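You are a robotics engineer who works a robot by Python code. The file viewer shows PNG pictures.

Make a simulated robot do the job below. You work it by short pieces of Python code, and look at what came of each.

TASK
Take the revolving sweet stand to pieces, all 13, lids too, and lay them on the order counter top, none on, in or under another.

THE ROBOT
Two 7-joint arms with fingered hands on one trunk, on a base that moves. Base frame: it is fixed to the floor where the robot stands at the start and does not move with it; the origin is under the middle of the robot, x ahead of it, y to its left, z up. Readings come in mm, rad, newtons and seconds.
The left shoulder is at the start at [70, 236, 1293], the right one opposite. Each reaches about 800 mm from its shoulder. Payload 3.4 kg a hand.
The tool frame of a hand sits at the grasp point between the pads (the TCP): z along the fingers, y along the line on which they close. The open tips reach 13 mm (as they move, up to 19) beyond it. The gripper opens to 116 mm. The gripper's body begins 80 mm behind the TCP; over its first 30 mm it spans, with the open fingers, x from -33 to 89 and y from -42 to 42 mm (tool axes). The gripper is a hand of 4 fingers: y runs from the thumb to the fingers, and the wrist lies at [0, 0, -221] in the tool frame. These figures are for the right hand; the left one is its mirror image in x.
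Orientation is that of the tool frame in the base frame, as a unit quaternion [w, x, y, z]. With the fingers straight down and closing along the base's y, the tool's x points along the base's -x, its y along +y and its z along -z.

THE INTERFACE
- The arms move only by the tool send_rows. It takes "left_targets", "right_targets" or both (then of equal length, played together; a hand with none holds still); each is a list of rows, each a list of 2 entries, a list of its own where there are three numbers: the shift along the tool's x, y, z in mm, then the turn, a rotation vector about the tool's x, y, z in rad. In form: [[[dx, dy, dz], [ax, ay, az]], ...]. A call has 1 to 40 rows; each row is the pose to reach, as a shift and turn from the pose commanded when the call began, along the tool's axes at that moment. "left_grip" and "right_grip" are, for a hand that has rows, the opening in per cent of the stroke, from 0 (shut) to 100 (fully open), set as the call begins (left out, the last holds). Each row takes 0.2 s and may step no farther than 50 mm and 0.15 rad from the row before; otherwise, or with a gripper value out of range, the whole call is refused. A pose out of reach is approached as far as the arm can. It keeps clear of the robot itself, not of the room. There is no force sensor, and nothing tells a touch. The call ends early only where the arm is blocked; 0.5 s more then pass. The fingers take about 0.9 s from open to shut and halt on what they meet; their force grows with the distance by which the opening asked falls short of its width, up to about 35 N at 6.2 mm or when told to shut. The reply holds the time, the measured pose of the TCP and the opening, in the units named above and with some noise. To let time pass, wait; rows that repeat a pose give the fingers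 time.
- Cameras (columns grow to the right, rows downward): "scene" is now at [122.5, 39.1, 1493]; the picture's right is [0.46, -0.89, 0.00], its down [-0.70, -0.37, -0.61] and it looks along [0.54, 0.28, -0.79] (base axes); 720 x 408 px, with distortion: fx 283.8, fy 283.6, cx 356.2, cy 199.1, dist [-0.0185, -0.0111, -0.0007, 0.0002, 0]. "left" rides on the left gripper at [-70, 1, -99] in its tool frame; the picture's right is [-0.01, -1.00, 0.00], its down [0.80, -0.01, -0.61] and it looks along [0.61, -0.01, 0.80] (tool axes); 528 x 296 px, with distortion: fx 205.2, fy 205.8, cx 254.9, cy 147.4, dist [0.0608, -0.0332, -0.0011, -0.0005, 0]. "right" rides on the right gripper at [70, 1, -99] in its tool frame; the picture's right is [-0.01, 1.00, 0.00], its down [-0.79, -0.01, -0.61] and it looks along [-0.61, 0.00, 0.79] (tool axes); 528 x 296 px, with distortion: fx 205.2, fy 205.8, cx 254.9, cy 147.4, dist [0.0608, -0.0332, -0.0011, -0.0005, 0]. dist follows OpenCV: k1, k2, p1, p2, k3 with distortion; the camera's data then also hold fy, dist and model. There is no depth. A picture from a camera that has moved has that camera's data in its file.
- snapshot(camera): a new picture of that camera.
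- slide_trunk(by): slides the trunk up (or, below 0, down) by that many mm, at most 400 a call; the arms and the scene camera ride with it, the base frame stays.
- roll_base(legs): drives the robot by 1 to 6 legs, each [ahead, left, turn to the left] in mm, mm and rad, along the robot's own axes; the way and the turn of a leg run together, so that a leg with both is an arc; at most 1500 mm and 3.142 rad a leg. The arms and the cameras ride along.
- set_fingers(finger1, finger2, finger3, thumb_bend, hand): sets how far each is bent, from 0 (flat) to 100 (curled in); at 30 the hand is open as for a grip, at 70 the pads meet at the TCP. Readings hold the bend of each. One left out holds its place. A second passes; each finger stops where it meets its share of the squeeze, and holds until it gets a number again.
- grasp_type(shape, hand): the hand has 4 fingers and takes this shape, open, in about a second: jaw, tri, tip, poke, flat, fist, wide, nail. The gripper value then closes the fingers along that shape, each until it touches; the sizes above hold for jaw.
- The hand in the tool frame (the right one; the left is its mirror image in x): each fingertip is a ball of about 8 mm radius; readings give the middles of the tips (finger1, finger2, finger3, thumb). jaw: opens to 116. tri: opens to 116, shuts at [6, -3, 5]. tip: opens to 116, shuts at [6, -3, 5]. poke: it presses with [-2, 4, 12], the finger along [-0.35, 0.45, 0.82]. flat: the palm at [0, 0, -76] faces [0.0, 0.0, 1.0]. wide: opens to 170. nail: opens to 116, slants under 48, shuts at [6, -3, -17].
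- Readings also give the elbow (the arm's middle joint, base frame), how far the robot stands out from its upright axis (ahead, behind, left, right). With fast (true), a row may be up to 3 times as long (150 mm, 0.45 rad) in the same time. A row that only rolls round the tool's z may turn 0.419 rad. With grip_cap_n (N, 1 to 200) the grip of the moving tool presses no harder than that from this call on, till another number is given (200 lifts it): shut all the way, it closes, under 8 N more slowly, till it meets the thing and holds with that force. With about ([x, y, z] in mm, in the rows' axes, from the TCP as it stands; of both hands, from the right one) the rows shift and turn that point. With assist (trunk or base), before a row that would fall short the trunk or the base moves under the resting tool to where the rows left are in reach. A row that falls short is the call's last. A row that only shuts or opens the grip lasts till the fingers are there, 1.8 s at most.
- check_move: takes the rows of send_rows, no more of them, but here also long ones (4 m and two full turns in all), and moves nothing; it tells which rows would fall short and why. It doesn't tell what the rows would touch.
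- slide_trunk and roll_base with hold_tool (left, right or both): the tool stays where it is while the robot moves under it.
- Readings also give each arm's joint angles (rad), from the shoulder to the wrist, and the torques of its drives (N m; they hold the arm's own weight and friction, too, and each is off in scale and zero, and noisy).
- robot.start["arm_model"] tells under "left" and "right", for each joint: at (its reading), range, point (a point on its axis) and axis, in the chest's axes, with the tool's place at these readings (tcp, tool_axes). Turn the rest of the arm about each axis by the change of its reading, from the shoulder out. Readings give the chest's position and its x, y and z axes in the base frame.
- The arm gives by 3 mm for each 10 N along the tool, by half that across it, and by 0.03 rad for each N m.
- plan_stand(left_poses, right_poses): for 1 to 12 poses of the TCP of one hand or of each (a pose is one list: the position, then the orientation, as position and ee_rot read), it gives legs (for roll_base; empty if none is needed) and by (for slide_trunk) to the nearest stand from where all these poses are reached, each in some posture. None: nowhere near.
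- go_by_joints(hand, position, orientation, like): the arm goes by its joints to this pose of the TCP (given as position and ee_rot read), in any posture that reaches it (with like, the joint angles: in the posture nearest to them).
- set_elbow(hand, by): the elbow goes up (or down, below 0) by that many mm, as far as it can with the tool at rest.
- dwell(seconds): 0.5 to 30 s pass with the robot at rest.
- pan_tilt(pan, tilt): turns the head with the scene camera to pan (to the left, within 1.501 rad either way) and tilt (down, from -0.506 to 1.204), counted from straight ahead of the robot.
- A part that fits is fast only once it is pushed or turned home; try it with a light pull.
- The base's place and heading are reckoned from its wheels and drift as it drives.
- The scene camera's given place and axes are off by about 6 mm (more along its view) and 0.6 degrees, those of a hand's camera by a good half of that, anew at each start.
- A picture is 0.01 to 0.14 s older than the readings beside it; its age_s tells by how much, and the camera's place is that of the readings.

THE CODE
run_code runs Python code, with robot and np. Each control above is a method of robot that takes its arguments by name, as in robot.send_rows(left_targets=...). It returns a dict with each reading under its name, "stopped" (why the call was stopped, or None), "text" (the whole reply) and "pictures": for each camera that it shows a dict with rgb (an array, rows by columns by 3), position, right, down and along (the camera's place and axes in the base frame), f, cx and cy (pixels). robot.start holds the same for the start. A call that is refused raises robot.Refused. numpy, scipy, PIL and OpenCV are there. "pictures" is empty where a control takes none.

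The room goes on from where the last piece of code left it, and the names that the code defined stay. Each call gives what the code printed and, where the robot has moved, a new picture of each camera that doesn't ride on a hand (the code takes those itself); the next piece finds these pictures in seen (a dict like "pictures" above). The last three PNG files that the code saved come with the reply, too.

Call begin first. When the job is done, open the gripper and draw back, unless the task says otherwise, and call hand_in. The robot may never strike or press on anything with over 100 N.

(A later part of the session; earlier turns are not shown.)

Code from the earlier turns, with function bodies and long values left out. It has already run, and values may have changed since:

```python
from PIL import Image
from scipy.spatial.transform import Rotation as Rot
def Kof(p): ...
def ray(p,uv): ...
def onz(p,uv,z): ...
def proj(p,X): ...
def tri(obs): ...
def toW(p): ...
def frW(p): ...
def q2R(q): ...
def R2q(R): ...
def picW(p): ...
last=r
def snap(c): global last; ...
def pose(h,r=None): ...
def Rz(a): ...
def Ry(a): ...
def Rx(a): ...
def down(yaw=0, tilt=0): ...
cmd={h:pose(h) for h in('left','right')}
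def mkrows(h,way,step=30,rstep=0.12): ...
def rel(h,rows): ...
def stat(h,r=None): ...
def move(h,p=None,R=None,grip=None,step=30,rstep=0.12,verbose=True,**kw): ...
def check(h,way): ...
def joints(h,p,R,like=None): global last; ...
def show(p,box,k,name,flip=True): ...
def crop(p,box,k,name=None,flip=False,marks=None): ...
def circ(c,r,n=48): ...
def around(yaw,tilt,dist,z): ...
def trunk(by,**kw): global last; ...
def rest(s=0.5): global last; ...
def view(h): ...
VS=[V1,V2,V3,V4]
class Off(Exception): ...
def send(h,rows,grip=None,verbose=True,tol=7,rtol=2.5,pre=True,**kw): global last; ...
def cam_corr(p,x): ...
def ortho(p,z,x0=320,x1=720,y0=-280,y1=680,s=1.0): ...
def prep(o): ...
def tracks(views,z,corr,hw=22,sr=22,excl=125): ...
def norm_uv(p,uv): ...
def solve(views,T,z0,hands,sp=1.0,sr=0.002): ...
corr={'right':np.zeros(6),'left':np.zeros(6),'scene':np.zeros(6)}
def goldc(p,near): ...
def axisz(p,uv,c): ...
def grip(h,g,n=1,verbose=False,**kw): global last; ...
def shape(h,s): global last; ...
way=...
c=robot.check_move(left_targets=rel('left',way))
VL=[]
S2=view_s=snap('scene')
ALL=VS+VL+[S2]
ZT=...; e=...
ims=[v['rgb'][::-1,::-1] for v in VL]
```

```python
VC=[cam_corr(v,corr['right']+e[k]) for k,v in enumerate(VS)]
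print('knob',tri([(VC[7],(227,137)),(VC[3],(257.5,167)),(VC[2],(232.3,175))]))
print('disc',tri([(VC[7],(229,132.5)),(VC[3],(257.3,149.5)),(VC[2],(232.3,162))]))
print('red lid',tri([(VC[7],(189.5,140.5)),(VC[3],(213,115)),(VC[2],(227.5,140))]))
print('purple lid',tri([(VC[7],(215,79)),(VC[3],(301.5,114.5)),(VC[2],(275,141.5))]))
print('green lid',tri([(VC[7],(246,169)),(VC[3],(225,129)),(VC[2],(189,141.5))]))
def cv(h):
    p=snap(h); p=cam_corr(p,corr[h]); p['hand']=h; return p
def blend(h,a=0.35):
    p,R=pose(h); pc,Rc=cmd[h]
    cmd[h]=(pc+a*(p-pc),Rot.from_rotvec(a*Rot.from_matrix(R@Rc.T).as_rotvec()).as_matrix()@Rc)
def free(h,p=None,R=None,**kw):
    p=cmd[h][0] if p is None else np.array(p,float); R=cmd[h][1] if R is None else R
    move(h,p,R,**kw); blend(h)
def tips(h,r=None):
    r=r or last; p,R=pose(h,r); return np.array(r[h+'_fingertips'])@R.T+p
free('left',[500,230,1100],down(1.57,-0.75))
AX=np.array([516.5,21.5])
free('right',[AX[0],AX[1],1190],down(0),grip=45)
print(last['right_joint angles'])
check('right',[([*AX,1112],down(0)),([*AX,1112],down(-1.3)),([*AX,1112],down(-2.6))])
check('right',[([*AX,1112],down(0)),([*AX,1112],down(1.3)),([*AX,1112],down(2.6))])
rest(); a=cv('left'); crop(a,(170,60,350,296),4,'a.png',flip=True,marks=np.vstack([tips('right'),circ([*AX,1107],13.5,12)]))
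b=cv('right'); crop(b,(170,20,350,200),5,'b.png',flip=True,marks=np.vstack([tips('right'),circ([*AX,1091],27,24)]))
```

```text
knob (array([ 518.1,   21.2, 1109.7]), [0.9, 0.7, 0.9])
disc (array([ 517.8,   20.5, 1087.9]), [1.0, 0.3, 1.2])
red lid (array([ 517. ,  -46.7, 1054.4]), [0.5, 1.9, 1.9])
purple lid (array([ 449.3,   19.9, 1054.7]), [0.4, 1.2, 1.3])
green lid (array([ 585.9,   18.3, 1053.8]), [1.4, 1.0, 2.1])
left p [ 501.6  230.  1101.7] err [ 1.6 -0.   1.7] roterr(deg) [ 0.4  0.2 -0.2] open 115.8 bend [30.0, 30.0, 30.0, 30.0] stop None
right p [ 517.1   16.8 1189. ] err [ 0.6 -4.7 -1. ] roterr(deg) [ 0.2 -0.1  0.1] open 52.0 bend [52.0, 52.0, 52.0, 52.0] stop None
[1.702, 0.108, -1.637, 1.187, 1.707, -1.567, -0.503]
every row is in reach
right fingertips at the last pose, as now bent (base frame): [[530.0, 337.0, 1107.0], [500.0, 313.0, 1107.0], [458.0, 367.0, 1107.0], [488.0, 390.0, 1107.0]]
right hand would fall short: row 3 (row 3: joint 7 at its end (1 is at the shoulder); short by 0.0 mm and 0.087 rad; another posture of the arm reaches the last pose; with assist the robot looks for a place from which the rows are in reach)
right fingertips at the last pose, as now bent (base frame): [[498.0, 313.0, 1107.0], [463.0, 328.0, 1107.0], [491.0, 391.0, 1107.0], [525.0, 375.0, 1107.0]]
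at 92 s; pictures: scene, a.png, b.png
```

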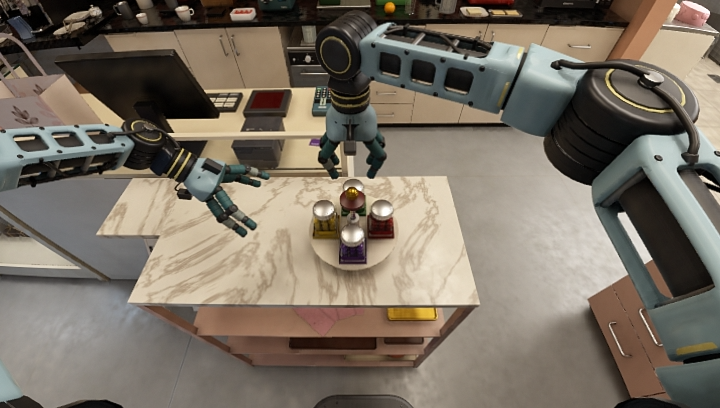

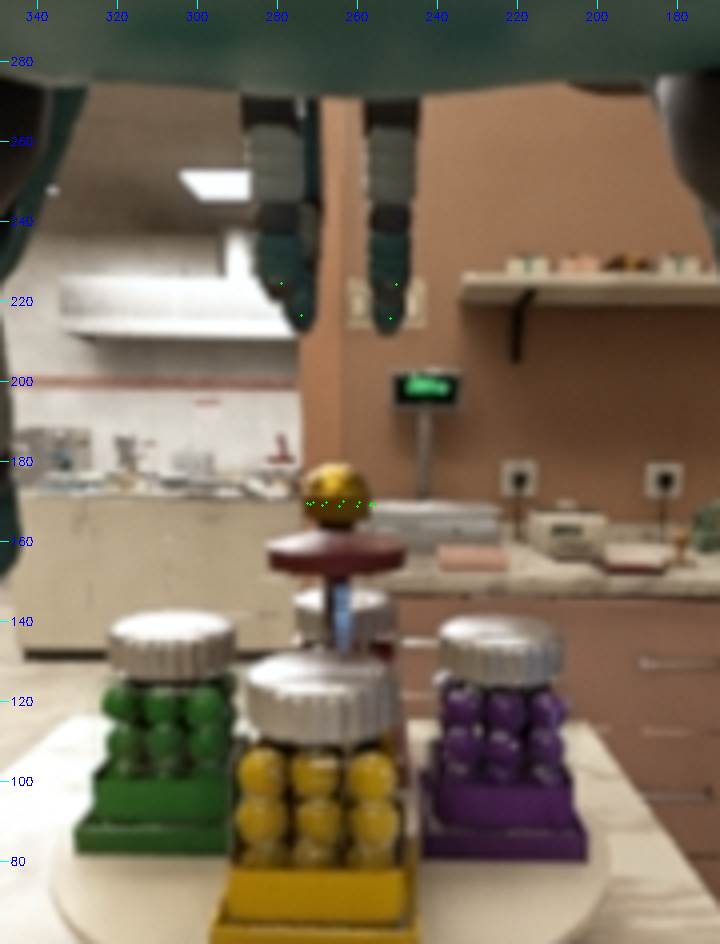

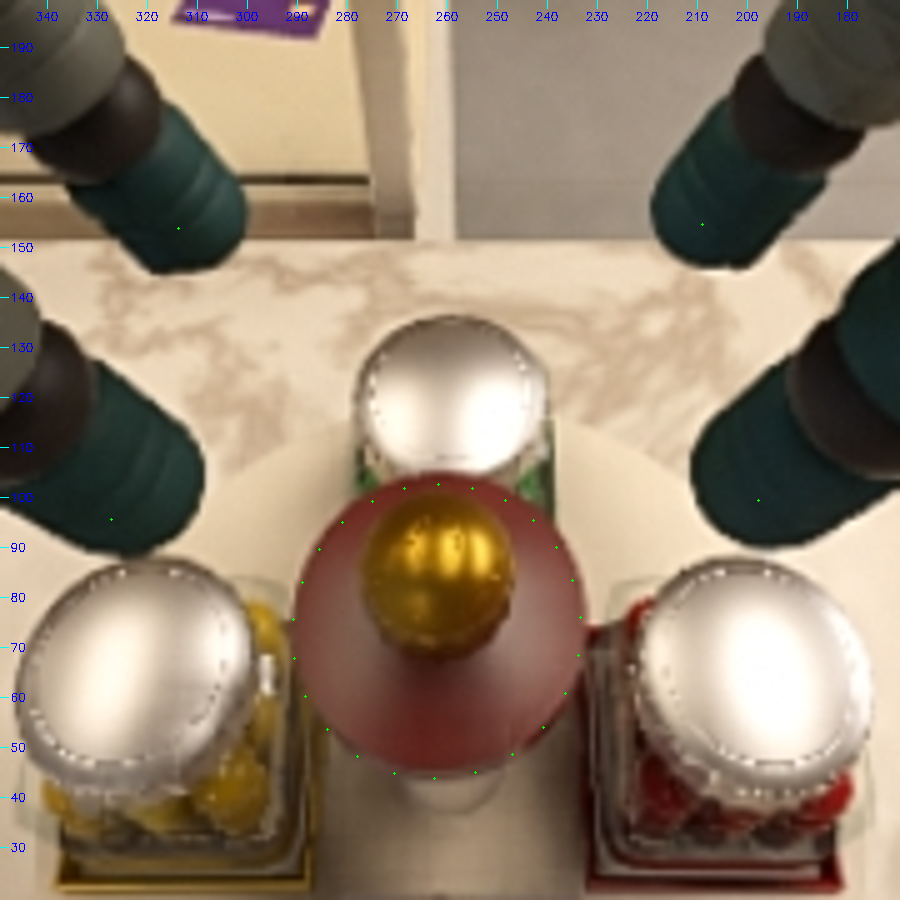

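```python
AX=np.array([518,21.])
free('right',[*AX,1150],down(0),grip=35)
free('right',[*AX,1130],down(0))
free('right',[*AX,1113],down(0),step=8)
def both(extra=None,lb=(215,120,315,230),rb=(180,70,340,200),kl=7,kr=6):
    rest(); m=tips('right') if extra is None else np.vstack([tips('right'),extra])
    a=cv('left'); crop(a,lb,kl,'a.png',flip=True,marks=m)
    b=cv('right'); crop(b,rb,kr,'b.png',flip=True,marks=m); return a,b
a,b=both(np.vstack([circ([*AX,1102],13.5,12),circ([*AX,1091],27,24)]))
```

```text
right p [ 518.    19.7 1148.7] err [ 0.  -1.3 -1.3] roterr(deg) [ 0.2 -0.2  0.1] open 40.2 bend [56.0, 57.0, 57.0, 56.0] stop None
right p [ 517.7   21.2 1130.3] err [-0.3  0.2  0.3] roterr(deg) [ 0.2 -0.2  0.1] open 40.5 bend [56.0, 57.0, 56.0, 56.0] stop None
right p [ 517.2   22.8 1114.1] err [-0.8  1.8  1.1] roterr(deg) [-0.5 -0.1  0.1] open 40.5 bend [56.0, 57.0, 56.0, 56.0] stop None
at 95 s; pictures: scene, a.png, b.png
```

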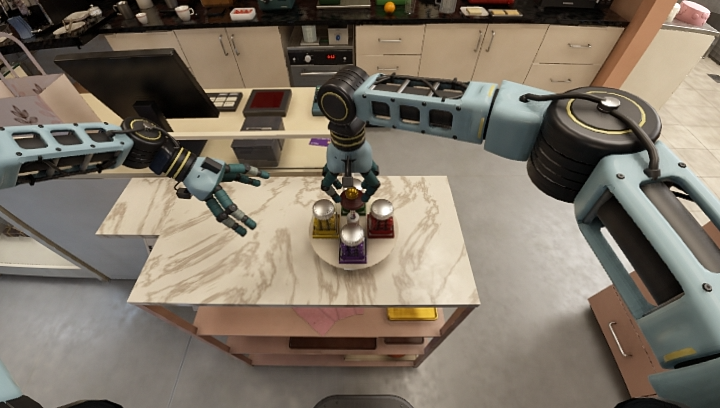

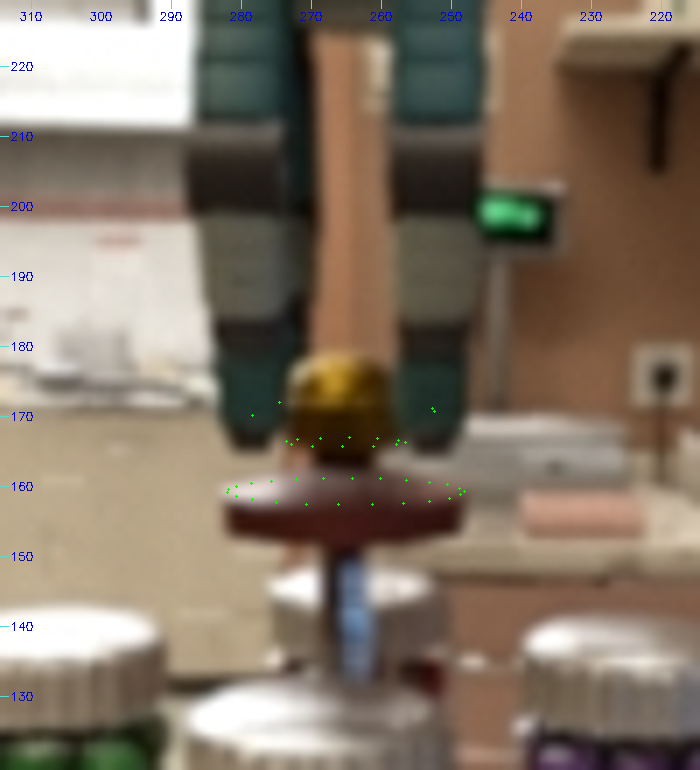

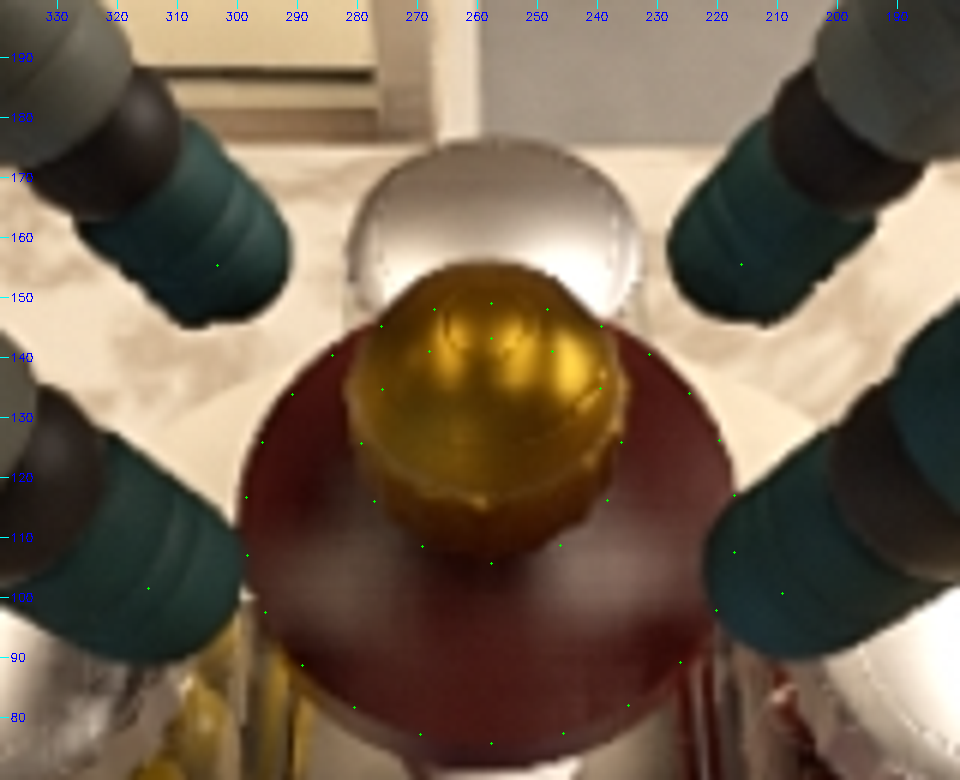

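```python
free('right',[AX[0],AX[1]-0.5,1112],down(0))
grip('right',0,verbose=True,grip_cap_n=15)
rest(); print(last['right_opening'],last['right_fingertips']); stat('right')
a,b=both()
```

```text
right p [ 516.6   20.1 1111.3] err [-1.4 -0.4 -0.7] roterr(deg) [-0.2  0.  -0.1] open 40.5 bend [56.0, 57.0, 56.0, 56.0] stop None
0 0.0 [72.0, 71.0, 72.0, 70.0] [[18.8, 5.3, 3.5], [-18.7, 5.7, 3.0], [-19.1, -2.7, 3.9], [19.4, -1.3, 3.3]]
0.0 [[18.8, 5.3, 3.5], [-19.1, 4.0, 2.4], [-19.2, -1.6, 3.7], [19.1, -1.3, 3.0]]
right p [ 518.2   19.1 1110.4] err [ 0.7 -1.3 -1.4] roterr(deg) [-0.3  0.  -0.1] open 0.0 bend [72.0, 72.0, 73.0, 70.0] stop None
at 100 s; pictures: scene, a.png, b.png
```

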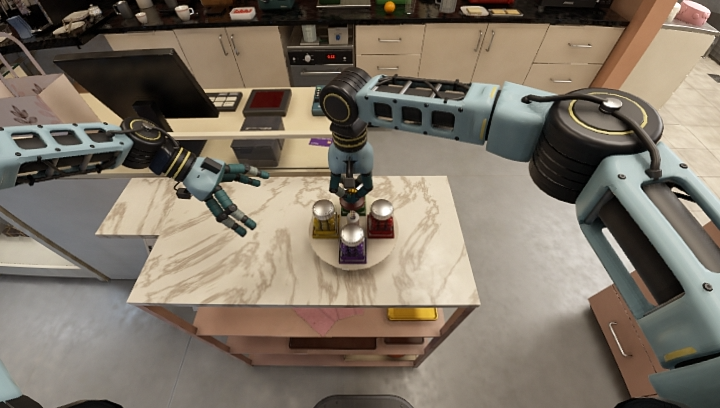

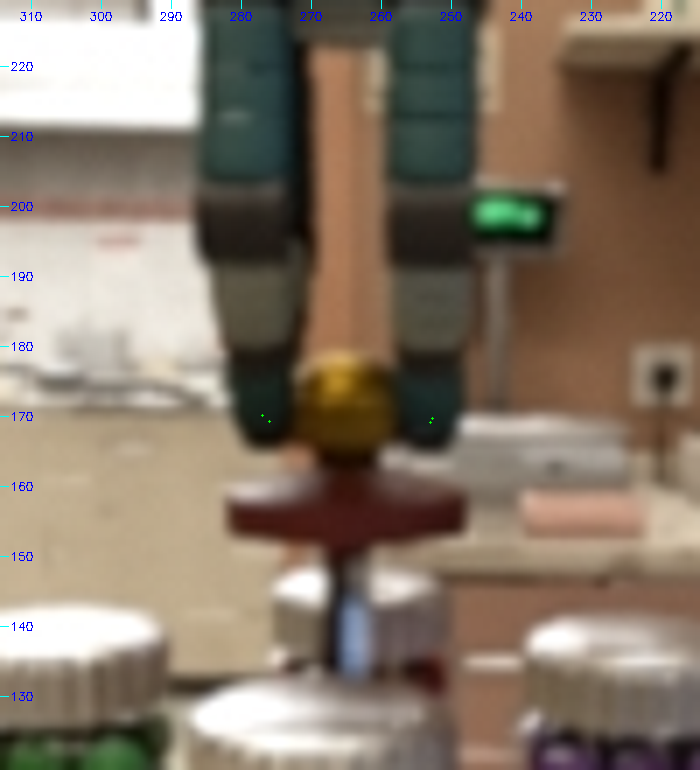

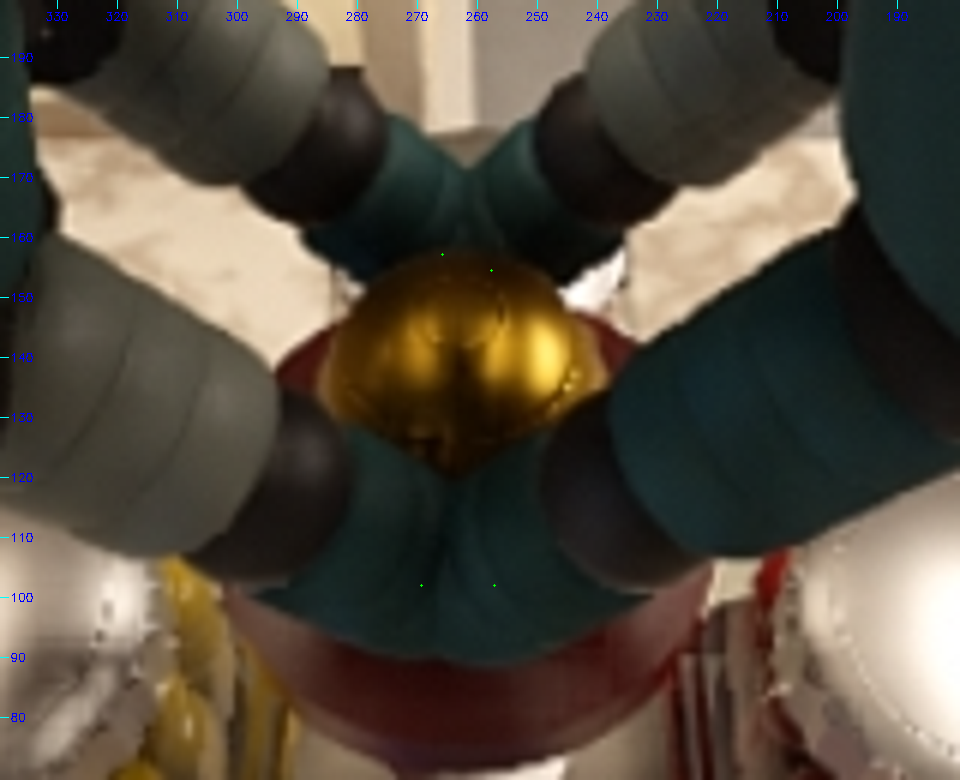

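```python
grip('right',38,verbose=True)
def at(pt,R,off): return np.array(pt,float)-R@np.array(off,float)
PIN=[19,0,5]
free('right',[*AX,1140],down(0))
Y0=-1.2
free('right',at([*AX,1135],down(0),PIN),down(0))
free('right',at([*AX,1107.5],down(0),PIN),down(0),step=10)
free('right',at([*AX,1107.5],down(0),PIN),down(0),step=10)
grip('right',0,verbose=True,grip_cap_n=15)
rest(); print(last['right_opening'],last['right_fingertips']); stat('right')
a,b=both(rb=(180,50,340,190))
```

```text
38 44.5 [55.0, 54.0, 55.0, 55.0] [[19.2, 29.4, 4.9], [-19.5, 31.2, 4.5], [-19.7, -29.8, 4.3], [18.9, -30.7, 4.5]]
right p [ 517.3   21.6 1140.3] err [-0.7  0.6  0.3] roterr(deg) [-0.2  0.  -0.1] open 44.5 bend [55.0, 54.0, 55.0, 55.0] stop None
right p [ 535.    22.5 1140. ] err [-2.   1.5  0. ] roterr(deg) [-0.2  0.1 -0.1] open 44.5 bend [55.0, 54.0, 55.0, 55.0] stop None
right p [ 538.5   21.  1112.4] err [ 1.5  0.  -0.1] roterr(deg) [ 0.1  0.1 -0.1] open 44.5 bend [55.0, 54.0, 55.0, 55.0] stop None
right p [ 538.    20.8 1112.5] err [ 1.  -0.2  0. ] roterr(deg) [ 0.1  0.1 -0.1] open 44.5 bend [55.0, 54.0, 55.0, 55.0] stop None
0 14.2 [60.0, 70.0, 70.0, 63.0] [[18.7, 21.4, 5.2], [-19.0, 7.4, 4.9], [-18.4, -6.7, 4.6], [18.7, -19.9, 5.0]]
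16.5 [[19.0, 21.2, 3.2], [-19.6, 6.5, 3.7], [-19.2, -5.2, 4.2], [19.6, -19.1, 3.8]]
right p [ 538.3   19.3 1113.2] err [ 0.9 -1.6  0.7] roterr(deg) [ 0.2  0.1 -0.1] open 16.5 bend [61.0, 71.0, 71.0, 62.0] stop None
at 108 s; pictures: scene, a.png, b.png
```

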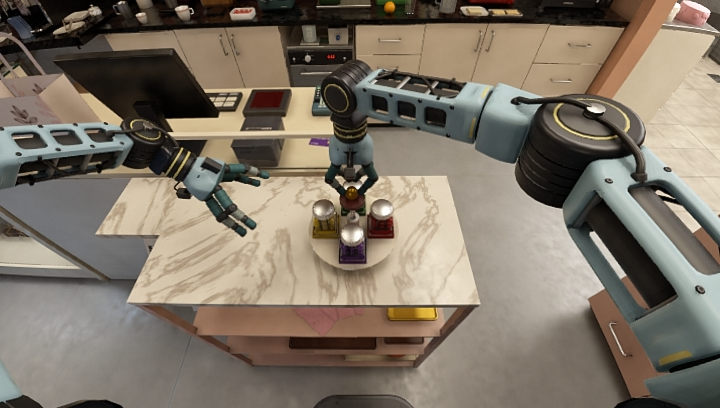

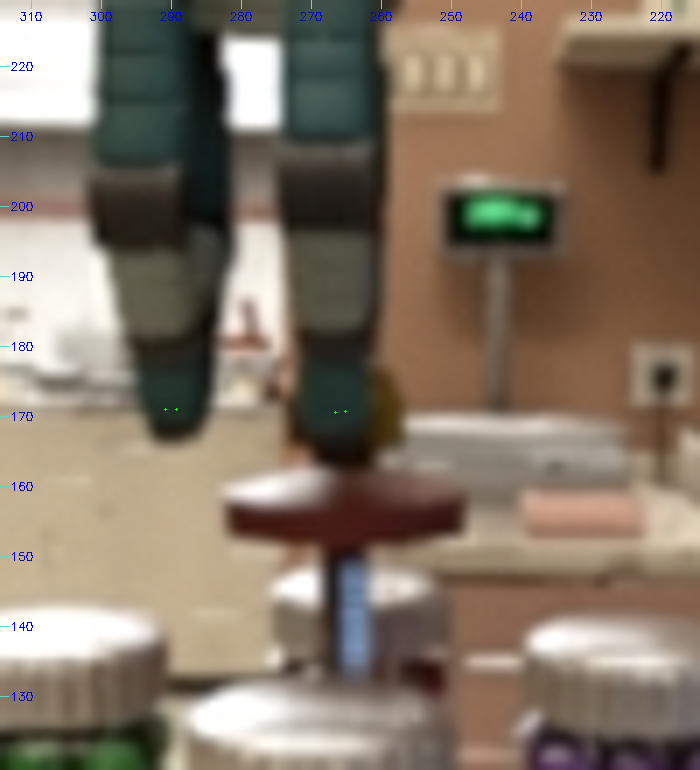

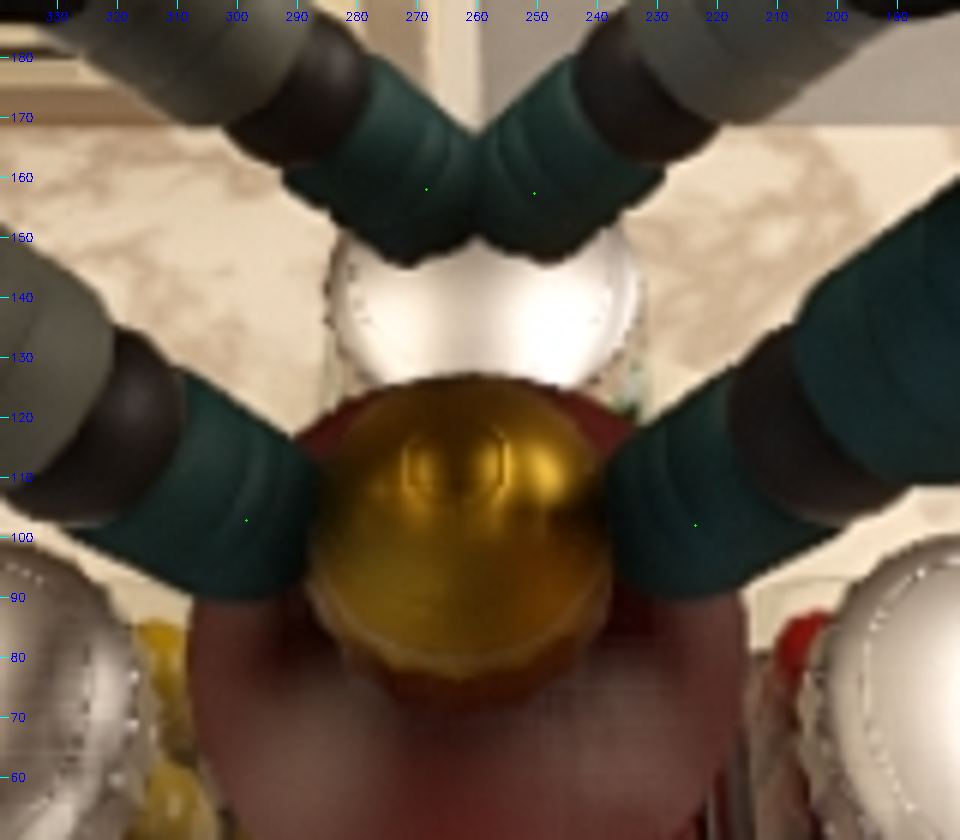

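```python
def yawof(R): 
    y=R[:,1]; return np.arctan2(-y[0],y[1])
def turn(h,dy,off,dz=0,st=0.15,**kw):
    p0,R0=cmd[h]; c=p0+R0@np.array(off,float); n=int(np.ceil(abs(dy)/st))
    rows=[]
    for i in range(1,n+1):
        R=Rz(dy*i/n)@R0; rows.append((at(c+[0,0,dz*i/n],R,off),R))
    return send(h,rows,**kw)
A0=cv('left'); Sa=cv('scene')
grip('right',0,grip_cap_n=25)
turn('right',1.0,PIN,dz=0.4,st=0.1)
rest(); print(last['right_fingertips'],last['right_joint torques'])
a,b=both(lb=(190,60,340,200),kl=6,rb=(140,20,380,200),kr=4)
```

```text
right p [ 530.1   38.8 1112.3] err [ 1.4  1.9 -0.6] roterr(deg) [0.3 0.1 0. ] open 14.5 bend [62.0, 72.0, 72.0, 63.0] stop None
[[19.5, 18.7, 3.6], [-18.9, 4.6, 3.3], [-19.0, -5.2, 3.0], [19.4, -15.2, 4.3]] [14.71, 1.1, 3.73, 1.93, 0.22, -1.42, -0.2]
at 112 s; pictures: scene, a.png, b.png
```

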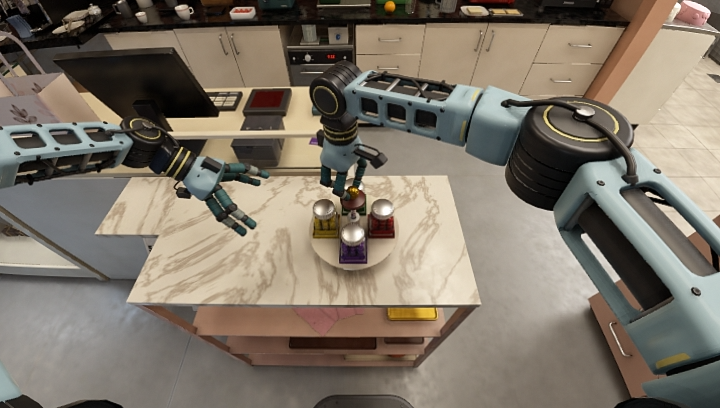

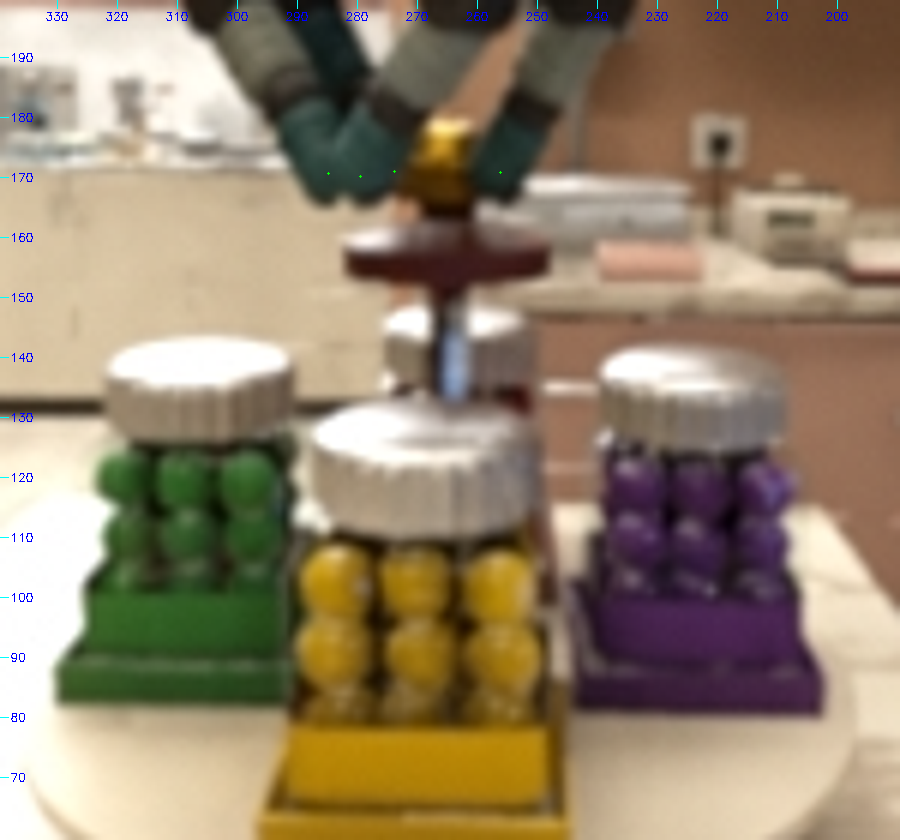

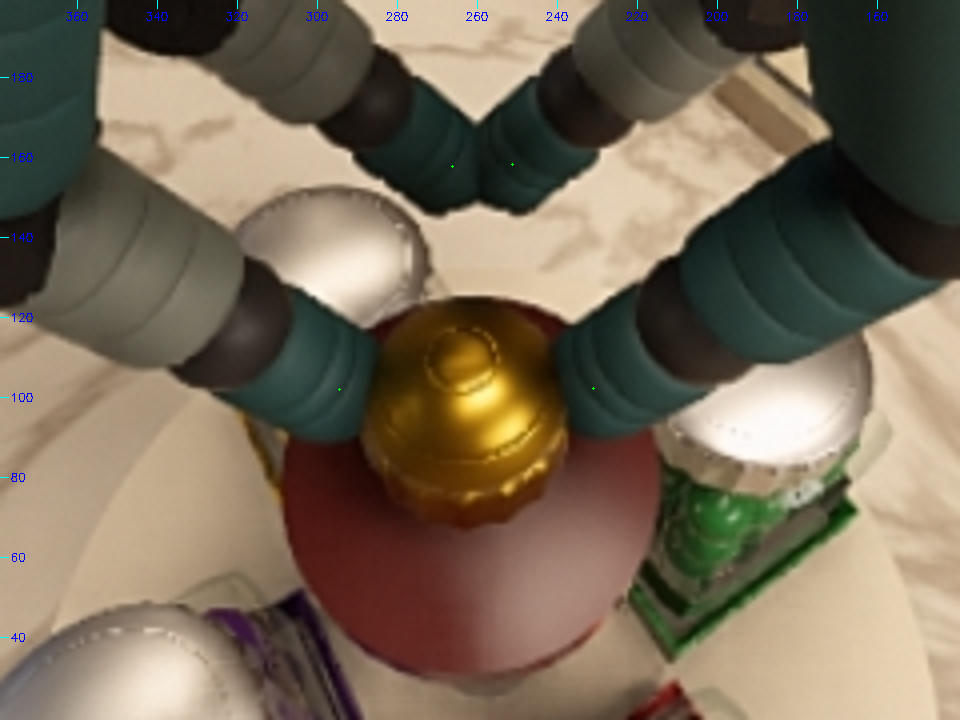

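```python
grip('right',0,grip_cap_n=18)
turn('right',1.3,PIN,dz=0.8,st=0.12)
rest(); print(last['right_fingertips'],last['right_joint torques'],last['robot x, y, heading'],last['chest position'])
a2=cv('left'); b=cv('right')
Image.fromarray(np.hstack([crop(x,(240,145,290,190),9,flip=True,marks=[[*AX,1122.5],[*AX,1096]]) for x in(A0,a,a2)])).save('a.png')
crop(b,(180,50,340,190),5,'b.png',flip=True)
```

```text
right p [ 504.9   37.7 1112.1] err [-0.8  2.6 -1.6] roterr(deg) [ 0.3  0.1 -0.1] open 14.8 bend [62.0, 72.0, 72.0, 63.0] stop None
[[19.0, 19.1, 3.5], [-18.9, 4.6, 3.3], [-19.0, -5.2, 3.0], [18.5, -16.8, 4.1]] [17.4, 3.75, 4.26, -0.89, -1.58, -0.95, -0.22] [-15.7, 267.3, 0.122] [-13.6, 270.3, 1373.2]
at 116 s; pictures: scene, a.png, b.png
```

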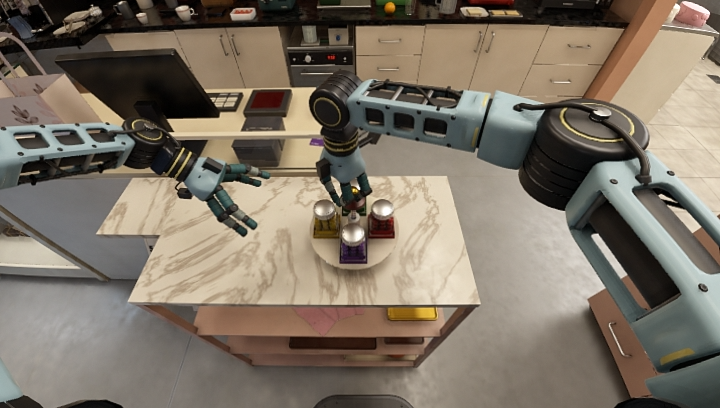

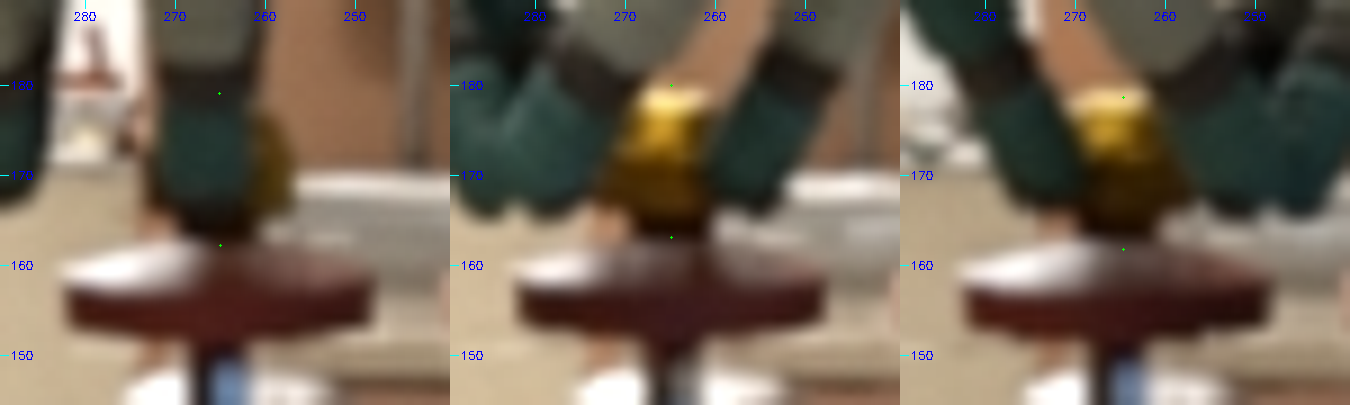

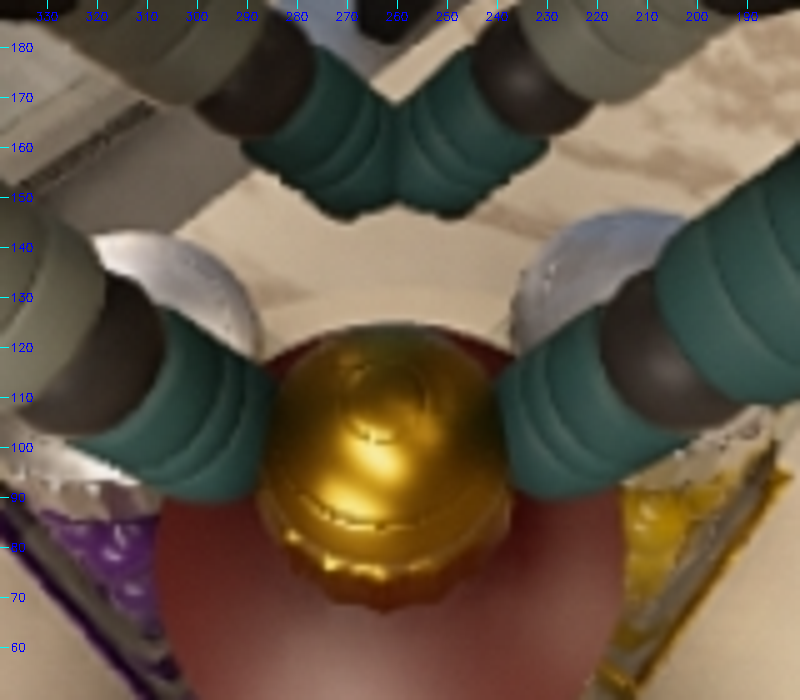

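```python
AM=robot.start['arm_model']
def jac(h,r=None):
    r=r or last; m=AM[h]; q=np.array(r[h+'_joint angles'])-np.array(m['at'])
    R=np.eye(3); t=np.zeros(3); ps=[];ax=[]
    for i in range(7):
        p=R@np.array(m['point'][i])+t; a=R@np.array(m['axis'][i]); a/=np.linalg.norm(a)
        ps.append(p);ax.append(a); Q=Rot.from_rotvec(a*q[i]).as_matrix(); R=Q@R; t=Q@(t-p)+p
    tcp=R@np.array(m['tcp'])+t
    return np.array([np.r_[np.cross(a,tcp-p)/1000,a] for p,a in zip(ps,ax)])
def tq(h,n=2):
    v=[]
    for i in range(n): rest(); v.append(last[h+'_joint torques'])
    return np.mean(v,0)
def force(h,t0,t1):
    J=jac(h)[:,:3]; w=1/np.array([.8,.8,.5,.5,.15,.15,.1])
    return np.linalg.lstsq(J*w[:,None],(t1-t0)*w,rcond=None)[0]
t0=tq('right')
move('right',cmd['right'][0]+[0,0,3.0],step=1)
t1=tq('right'); print('force by hand',force('right',t0,t1),t0,t1); stat('right')
a3=cv('left'); b3=cv('right')
Image.fromarray(np.hstack([crop(x,(240,145,290,190),9,flip=True) for x in(a2,a3)])).save('a.png')
Image.fromarray(np.hstack([crop(x,(200,30,320,150),5,flip=True) for x in(b,b3)])).save('b.png')
```

```text
right p [ 505.5   38.  1113.2] err [-0.2  2.8 -3.5] roterr(deg) [0.3 0.4 0.3] open 14.7 bend [62.0, 72.0, 72.0, 63.0] stop None
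force by hand [ 1.9 -0.6  5.8] [17.4  3.5  4.7 -0.8 -1.6 -0.9 -0.2] [20.5  3.9  6.3 -1.3 -2.1 -0.9 -0.2]
right p [ 505.5   38.  1113.1] err [-0.2  2.8 -3.6] roterr(deg) [0.2 0.2 0.2] open 14.7 bend [62.0, 72.0, 72.0, 63.0] stop None
at 120 s; pictures: scene, a.png, b.png
```

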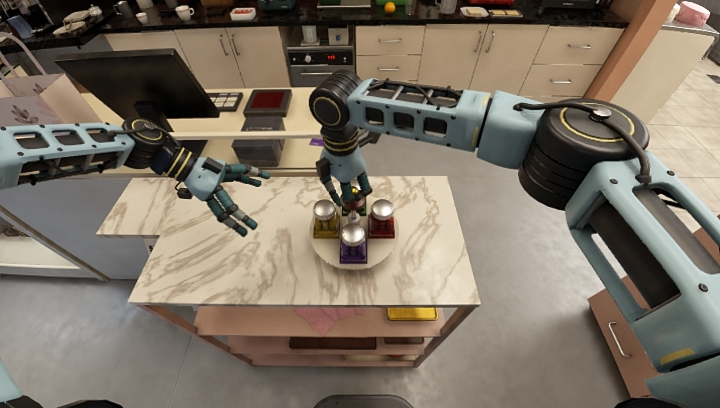

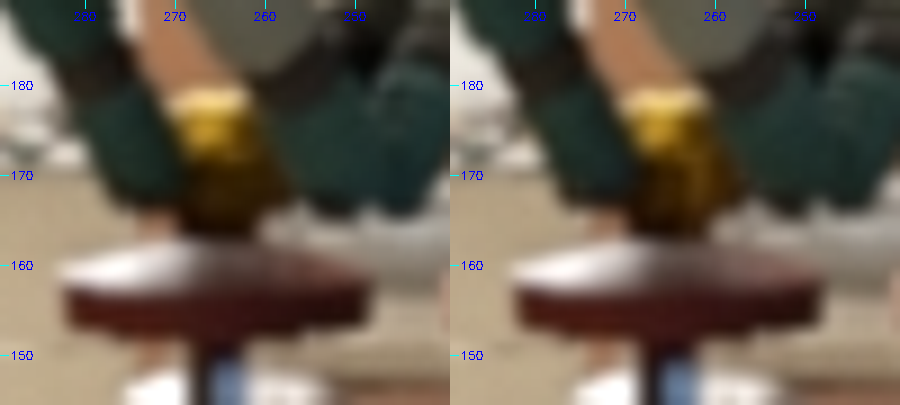

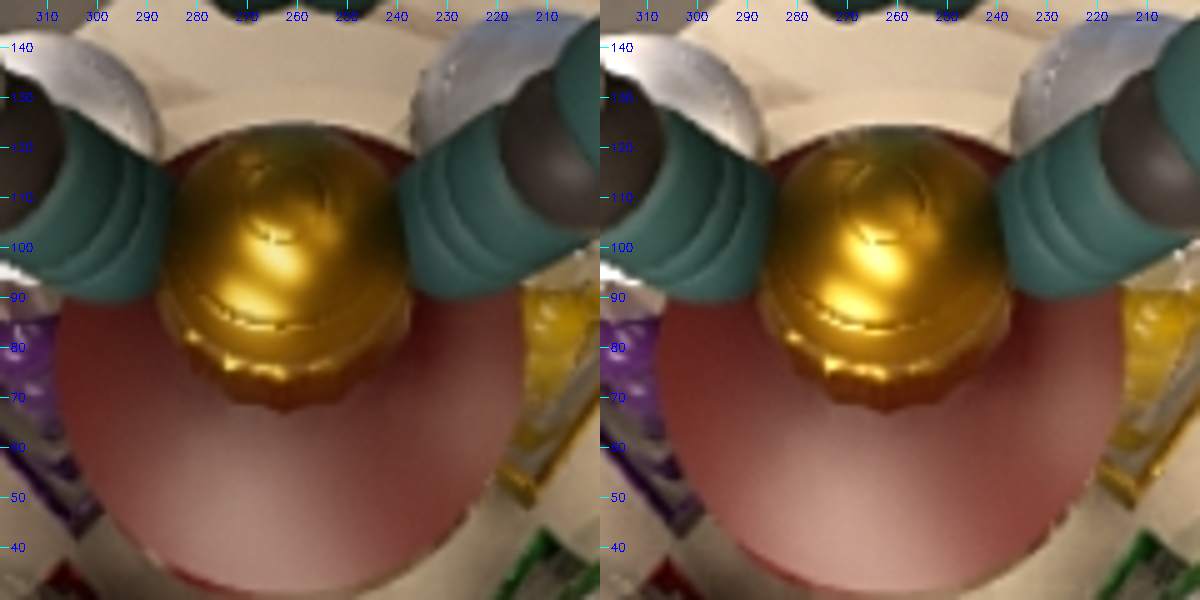

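```python
move('right',cmd['right'][0]-[0,0,3.0],step=1.5)
t1=tq('right'); stat('right')
grip('right',38); t0=tq('right'); stat('right'); print('load was',force('right',t0,t1)); blend('right')
turn('right',-4.6,PIN,st=0.15); blend('right')
R=down(-2.3)
free('right',at([*AX,1109],R,PIN),R)
t0=tq('right'); b=cv('right'); a=cv('left')
grip('right',0,verbose=True,grip_cap_n=16)
t1=tq('right'); print('load',force('right',t0,t1)); stat('right')
b2=cv('right')
Image.fromarray(np.hstack([crop(x,(200,30,320,150),5,flip=True,marks=circ([*AX,1091],27,24)) for x in(b,b2)])).save('b.png')
crop(a,(230,135,300,200),9,'a.png',flip=True);
```

```text
right p [ 503.4   37.6 1113.2] err [-2.3  2.5 -0.5] roterr(deg) [0.  0.1 0.3] open 14.7 bend [63.0, 72.0, 72.0, 63.0] stop None
right p [ 503.4   37.6 1113.2] err [-2.3  2.5 -0.5] roterr(deg) [0.  0.1 0.3] open 14.7 bend [63.0, 72.0, 72.0, 63.0] stop None
right p [ 506.5   33.1 1114.2] err [ 0.8 -2.   0.5] roterr(deg) [-0.1 -0.1  0. ] open 43.7 bend [54.0, 55.0, 55.0, 55.0] stop None
load was [ 3.5 -8.3  3.2]
right p [ 506.5    7.6 1113.4] err [ 0.5  1.5 -0.5] roterr(deg) [ 0.1 -0.1 -0.1] open 44.1 bend [55.0, 55.0, 55.0, 55.0] stop None
right p [ 506.5    7.7 1113.4] err [ 1.2  0.9 -0.6] roterr(deg) [ 0.1 -0.2 -0.1] open 44.1 bend [55.0, 55.0, 55.0, 55.0] stop None
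0 20.5 [61.0, 67.0, 70.0, 60.0] [[18.8, 21.7, 5.3], [-19.1, 11.8, 3.6], [-19.5, -7.8, 5.6], [18.6, -22.0, 4.6]]
load [-0.1  0.3 -0.4]
right p [ 506.8    7.6 1112.9] err [ 1.   0.4 -0.9] roterr(deg) [-0.1 -0.2 -0.1] open 15.2 bend [63.0, 71.0, 72.0, 61.0] stop None
at 136 s; pictures: scene, b.png, a.png
```

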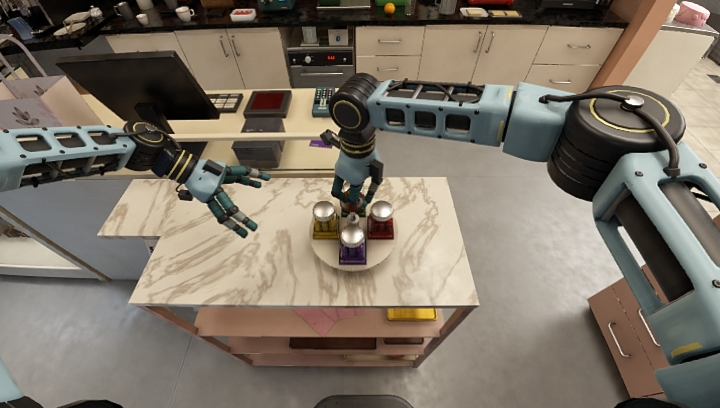

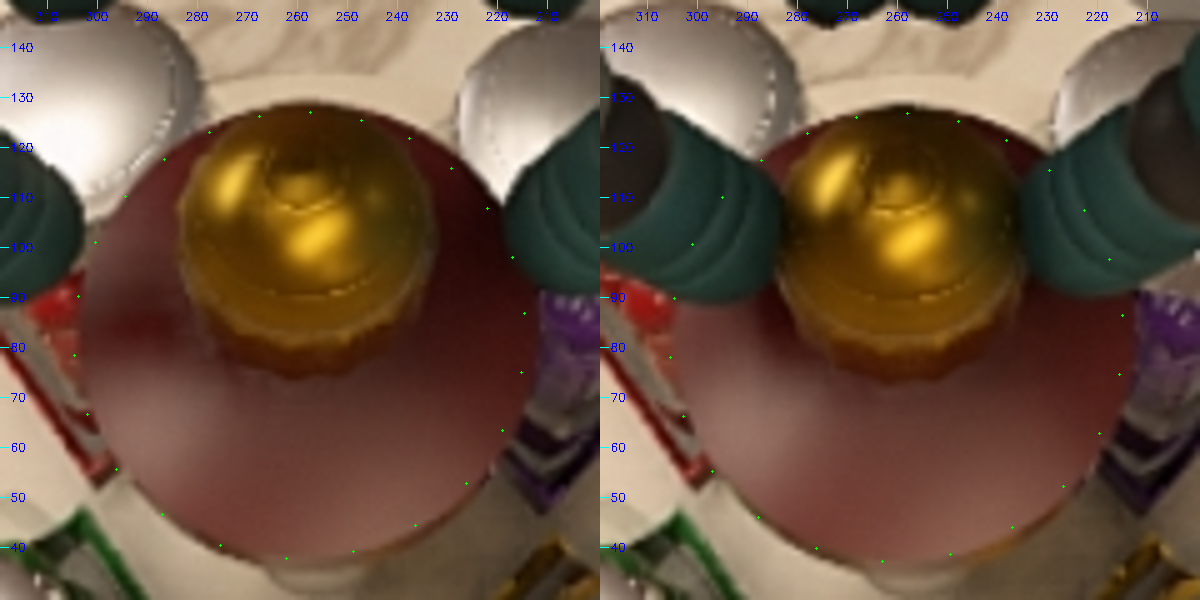

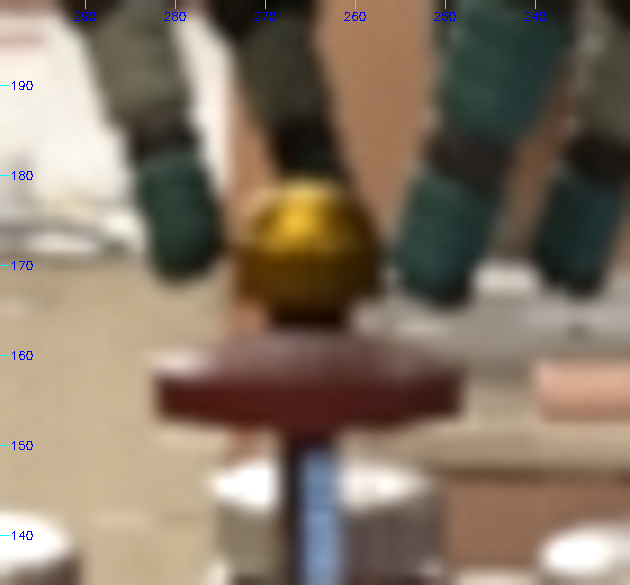

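```python
ims=[]
for i in range(4):
    turn('right',1.15,PIN,dz=0.7,st=0.13)
    t1=tq('right',1); print('load',force('right',t0,t1),last['right_fingertips'][0],last['right_fingertips'][3])
    ims.append(crop(cv('left'),(245,145,285,190),8,flip=True))
Image.fromarray(np.hstack(ims)).save('a.png')
b=cv('right'); crop(b,(200,30,320,150),5,'b.png',flip=True);
```

```text
right p [ 525.9    4.4 1113.8] err [-0.2  0.5 -0.7] roterr(deg) [-0.2  0.2  0.4] open 15.3 bend [64.0, 71.0, 72.0, 61.0] stop None
load [ 1.2 -3.1  4.2] [18.6, 17.5, 4.5] [18.3, -18.4, 4.2]
right p [ 536.6   22.1 1114.1] err [-0.9  0.8 -1.1] roterr(deg) [-0.3  0.2  0.3] open 15.1 bend [63.0, 71.0, 72.0, 61.0] stop None
load [ 3.1 -1.7  3.2] [18.6, 17.5, 4.5] [18.3, -18.4, 4.2]
right p [ 526.2   38.7 1115.5] err [ 0.   0.1 -0.4] roterr(deg) [ 0.2  0.1 -0.1] open 14.5 bend [63.0, 71.0, 72.0, 62.0] stop None
load [ 1.1 -1.   2.6] [18.6, 17.5, 4.5] [18.7, -18.0, 3.5]
right p [ 505.2   34.9 1115.2] err [-0.6 -0.6 -1.4] roterr(deg) [-0.1  0.2  0.3] open 14.9 bend [63.0, 71.0, 72.0, 62.0] stop None
load [ 3.3 -0.9  4.3] [18.6, 17.5, 4.5] [18.7, -18.0, 3.5]
at 147 s; pictures: scene, a.png, b.png
```

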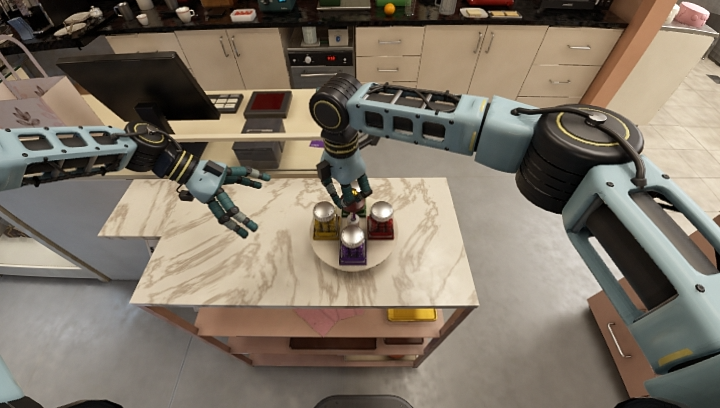

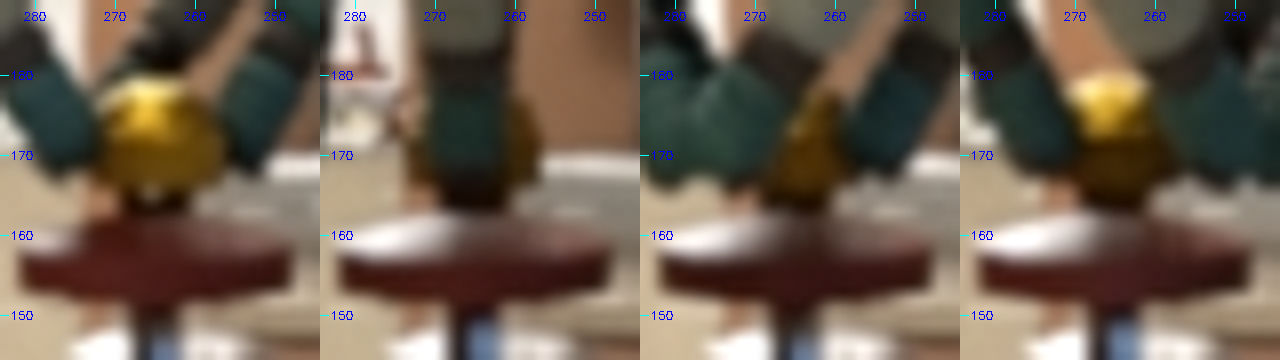

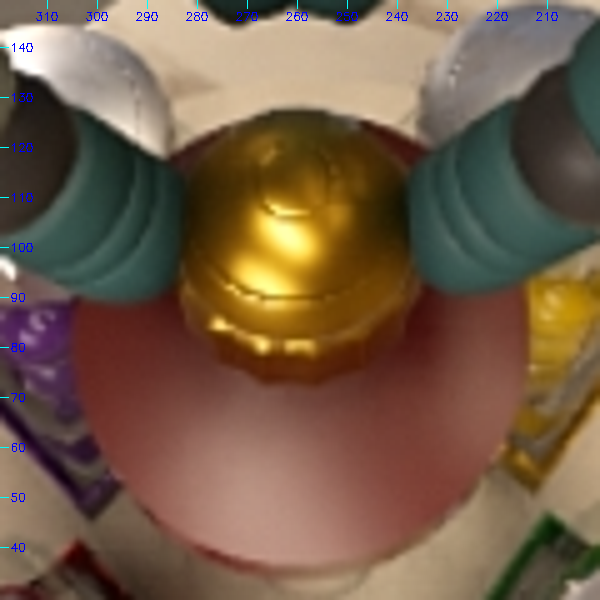

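```python
def pull(h,d=3.0):
    ta=tq(h); za=pose(h)[0][2]
    move(h,cmd[h][0]+[0,0,d],step=1,verbose=False)
    tb=tq(h); F=force(h,ta,tb); print('pull: dF',F,'dz',round(pose(h)[0][2]-za,1)); return F[2]
a2=cv('left')
f=pull('right')
a3=cv('left')
Image.fromarray(np.hstack([crop(x,(240,145,290,190),9,flip=True) for x in(a2,a3)])).save('a.png')
```

```text
pull: dF [-0.3 -1.9  5.9] dz 1.3
at 151 s; pictures: scene, a.png
```

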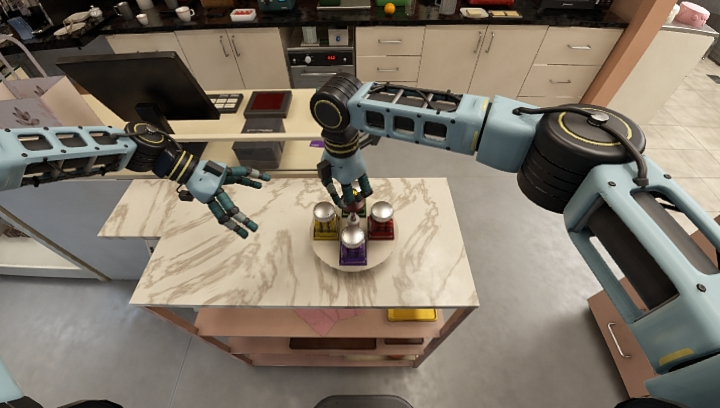

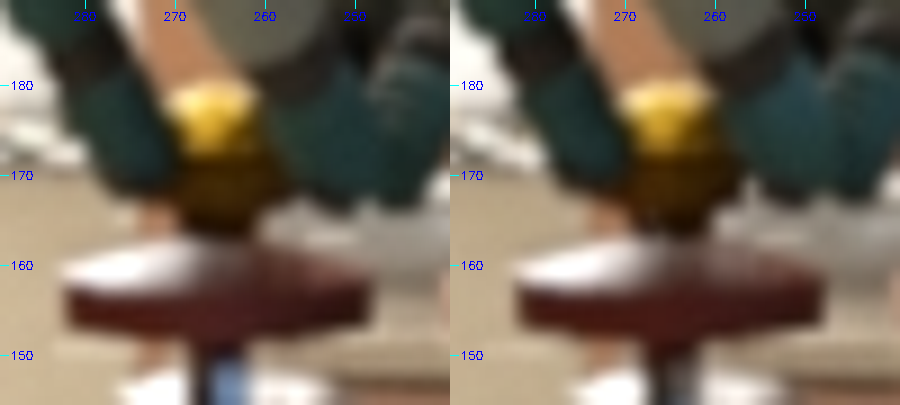

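```python
def knobstroke(z,back=4):
    move('right',cmd['right'][0]-[0,0,back],step=1.5,verbose=False)
    grip('right',38); rest(); blend('right')
    turn('right',-4.6,PIN,st=0.15,verbose=False); blend('right')
    R=down(-2.3)
    free('right',at([*AX,z],R,PIN),R)
    t0=tq('right')
    grip('right',0,grip_cap_n=16)
    t1=tq('right'); print('load',force('right',t0,t1))
    ims=[]
    for i in range(4):
        turn('right',1.15,PIN,dz=0.6,st=0.13,verbose=False)
        t1=tq('right',1); print('load',force('right',t0,t1),last['right_fingertips'][0],last['right_fingertips'][3])
        ims.append(crop(cv('left'),(245,145,285,190),7,flip=True))
    f=pull('right')
    ims.append(crop(cv('left'),(245,145,285,190),7,flip=True))
    Image.fromarray(np.hstack(ims)).save('a.png')
    b=cv('right'); crop(b,(200,30,320,150),5,'b.png',flip=True)
    return f
knobstroke(1110.5)
```

```text
right p [ 505.1    5.2 1115.5] err [-0.3 -1.7  0. ] roterr(deg) [0.3 0.2 0.1] open 44.2 bend [55.0, 55.0, 55.0, 54.0] stop None
load [ 1.2 -0.8  1.9]
load [-1.9  0.7  3.7] [19.0, 17.3, 4.9] [17.9, -18.3, 4.2]
load [-5.3 -2.   0.6] [19.0, 17.3, 4.9] [19.6, -17.8, 4.1]
load [ 1.3 -3.1  3.3] [19.0, 17.3, 4.9] [18.4, -18.1, 3.3]
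load [0.1 0.1 4.4] [19.0, 17.3, 4.9] [18.4, -18.1, 3.3]
pull: dF [1.7 0.5 6.4] dz 1.2
at 180 s; pictures: scene, a.png, b.png
```

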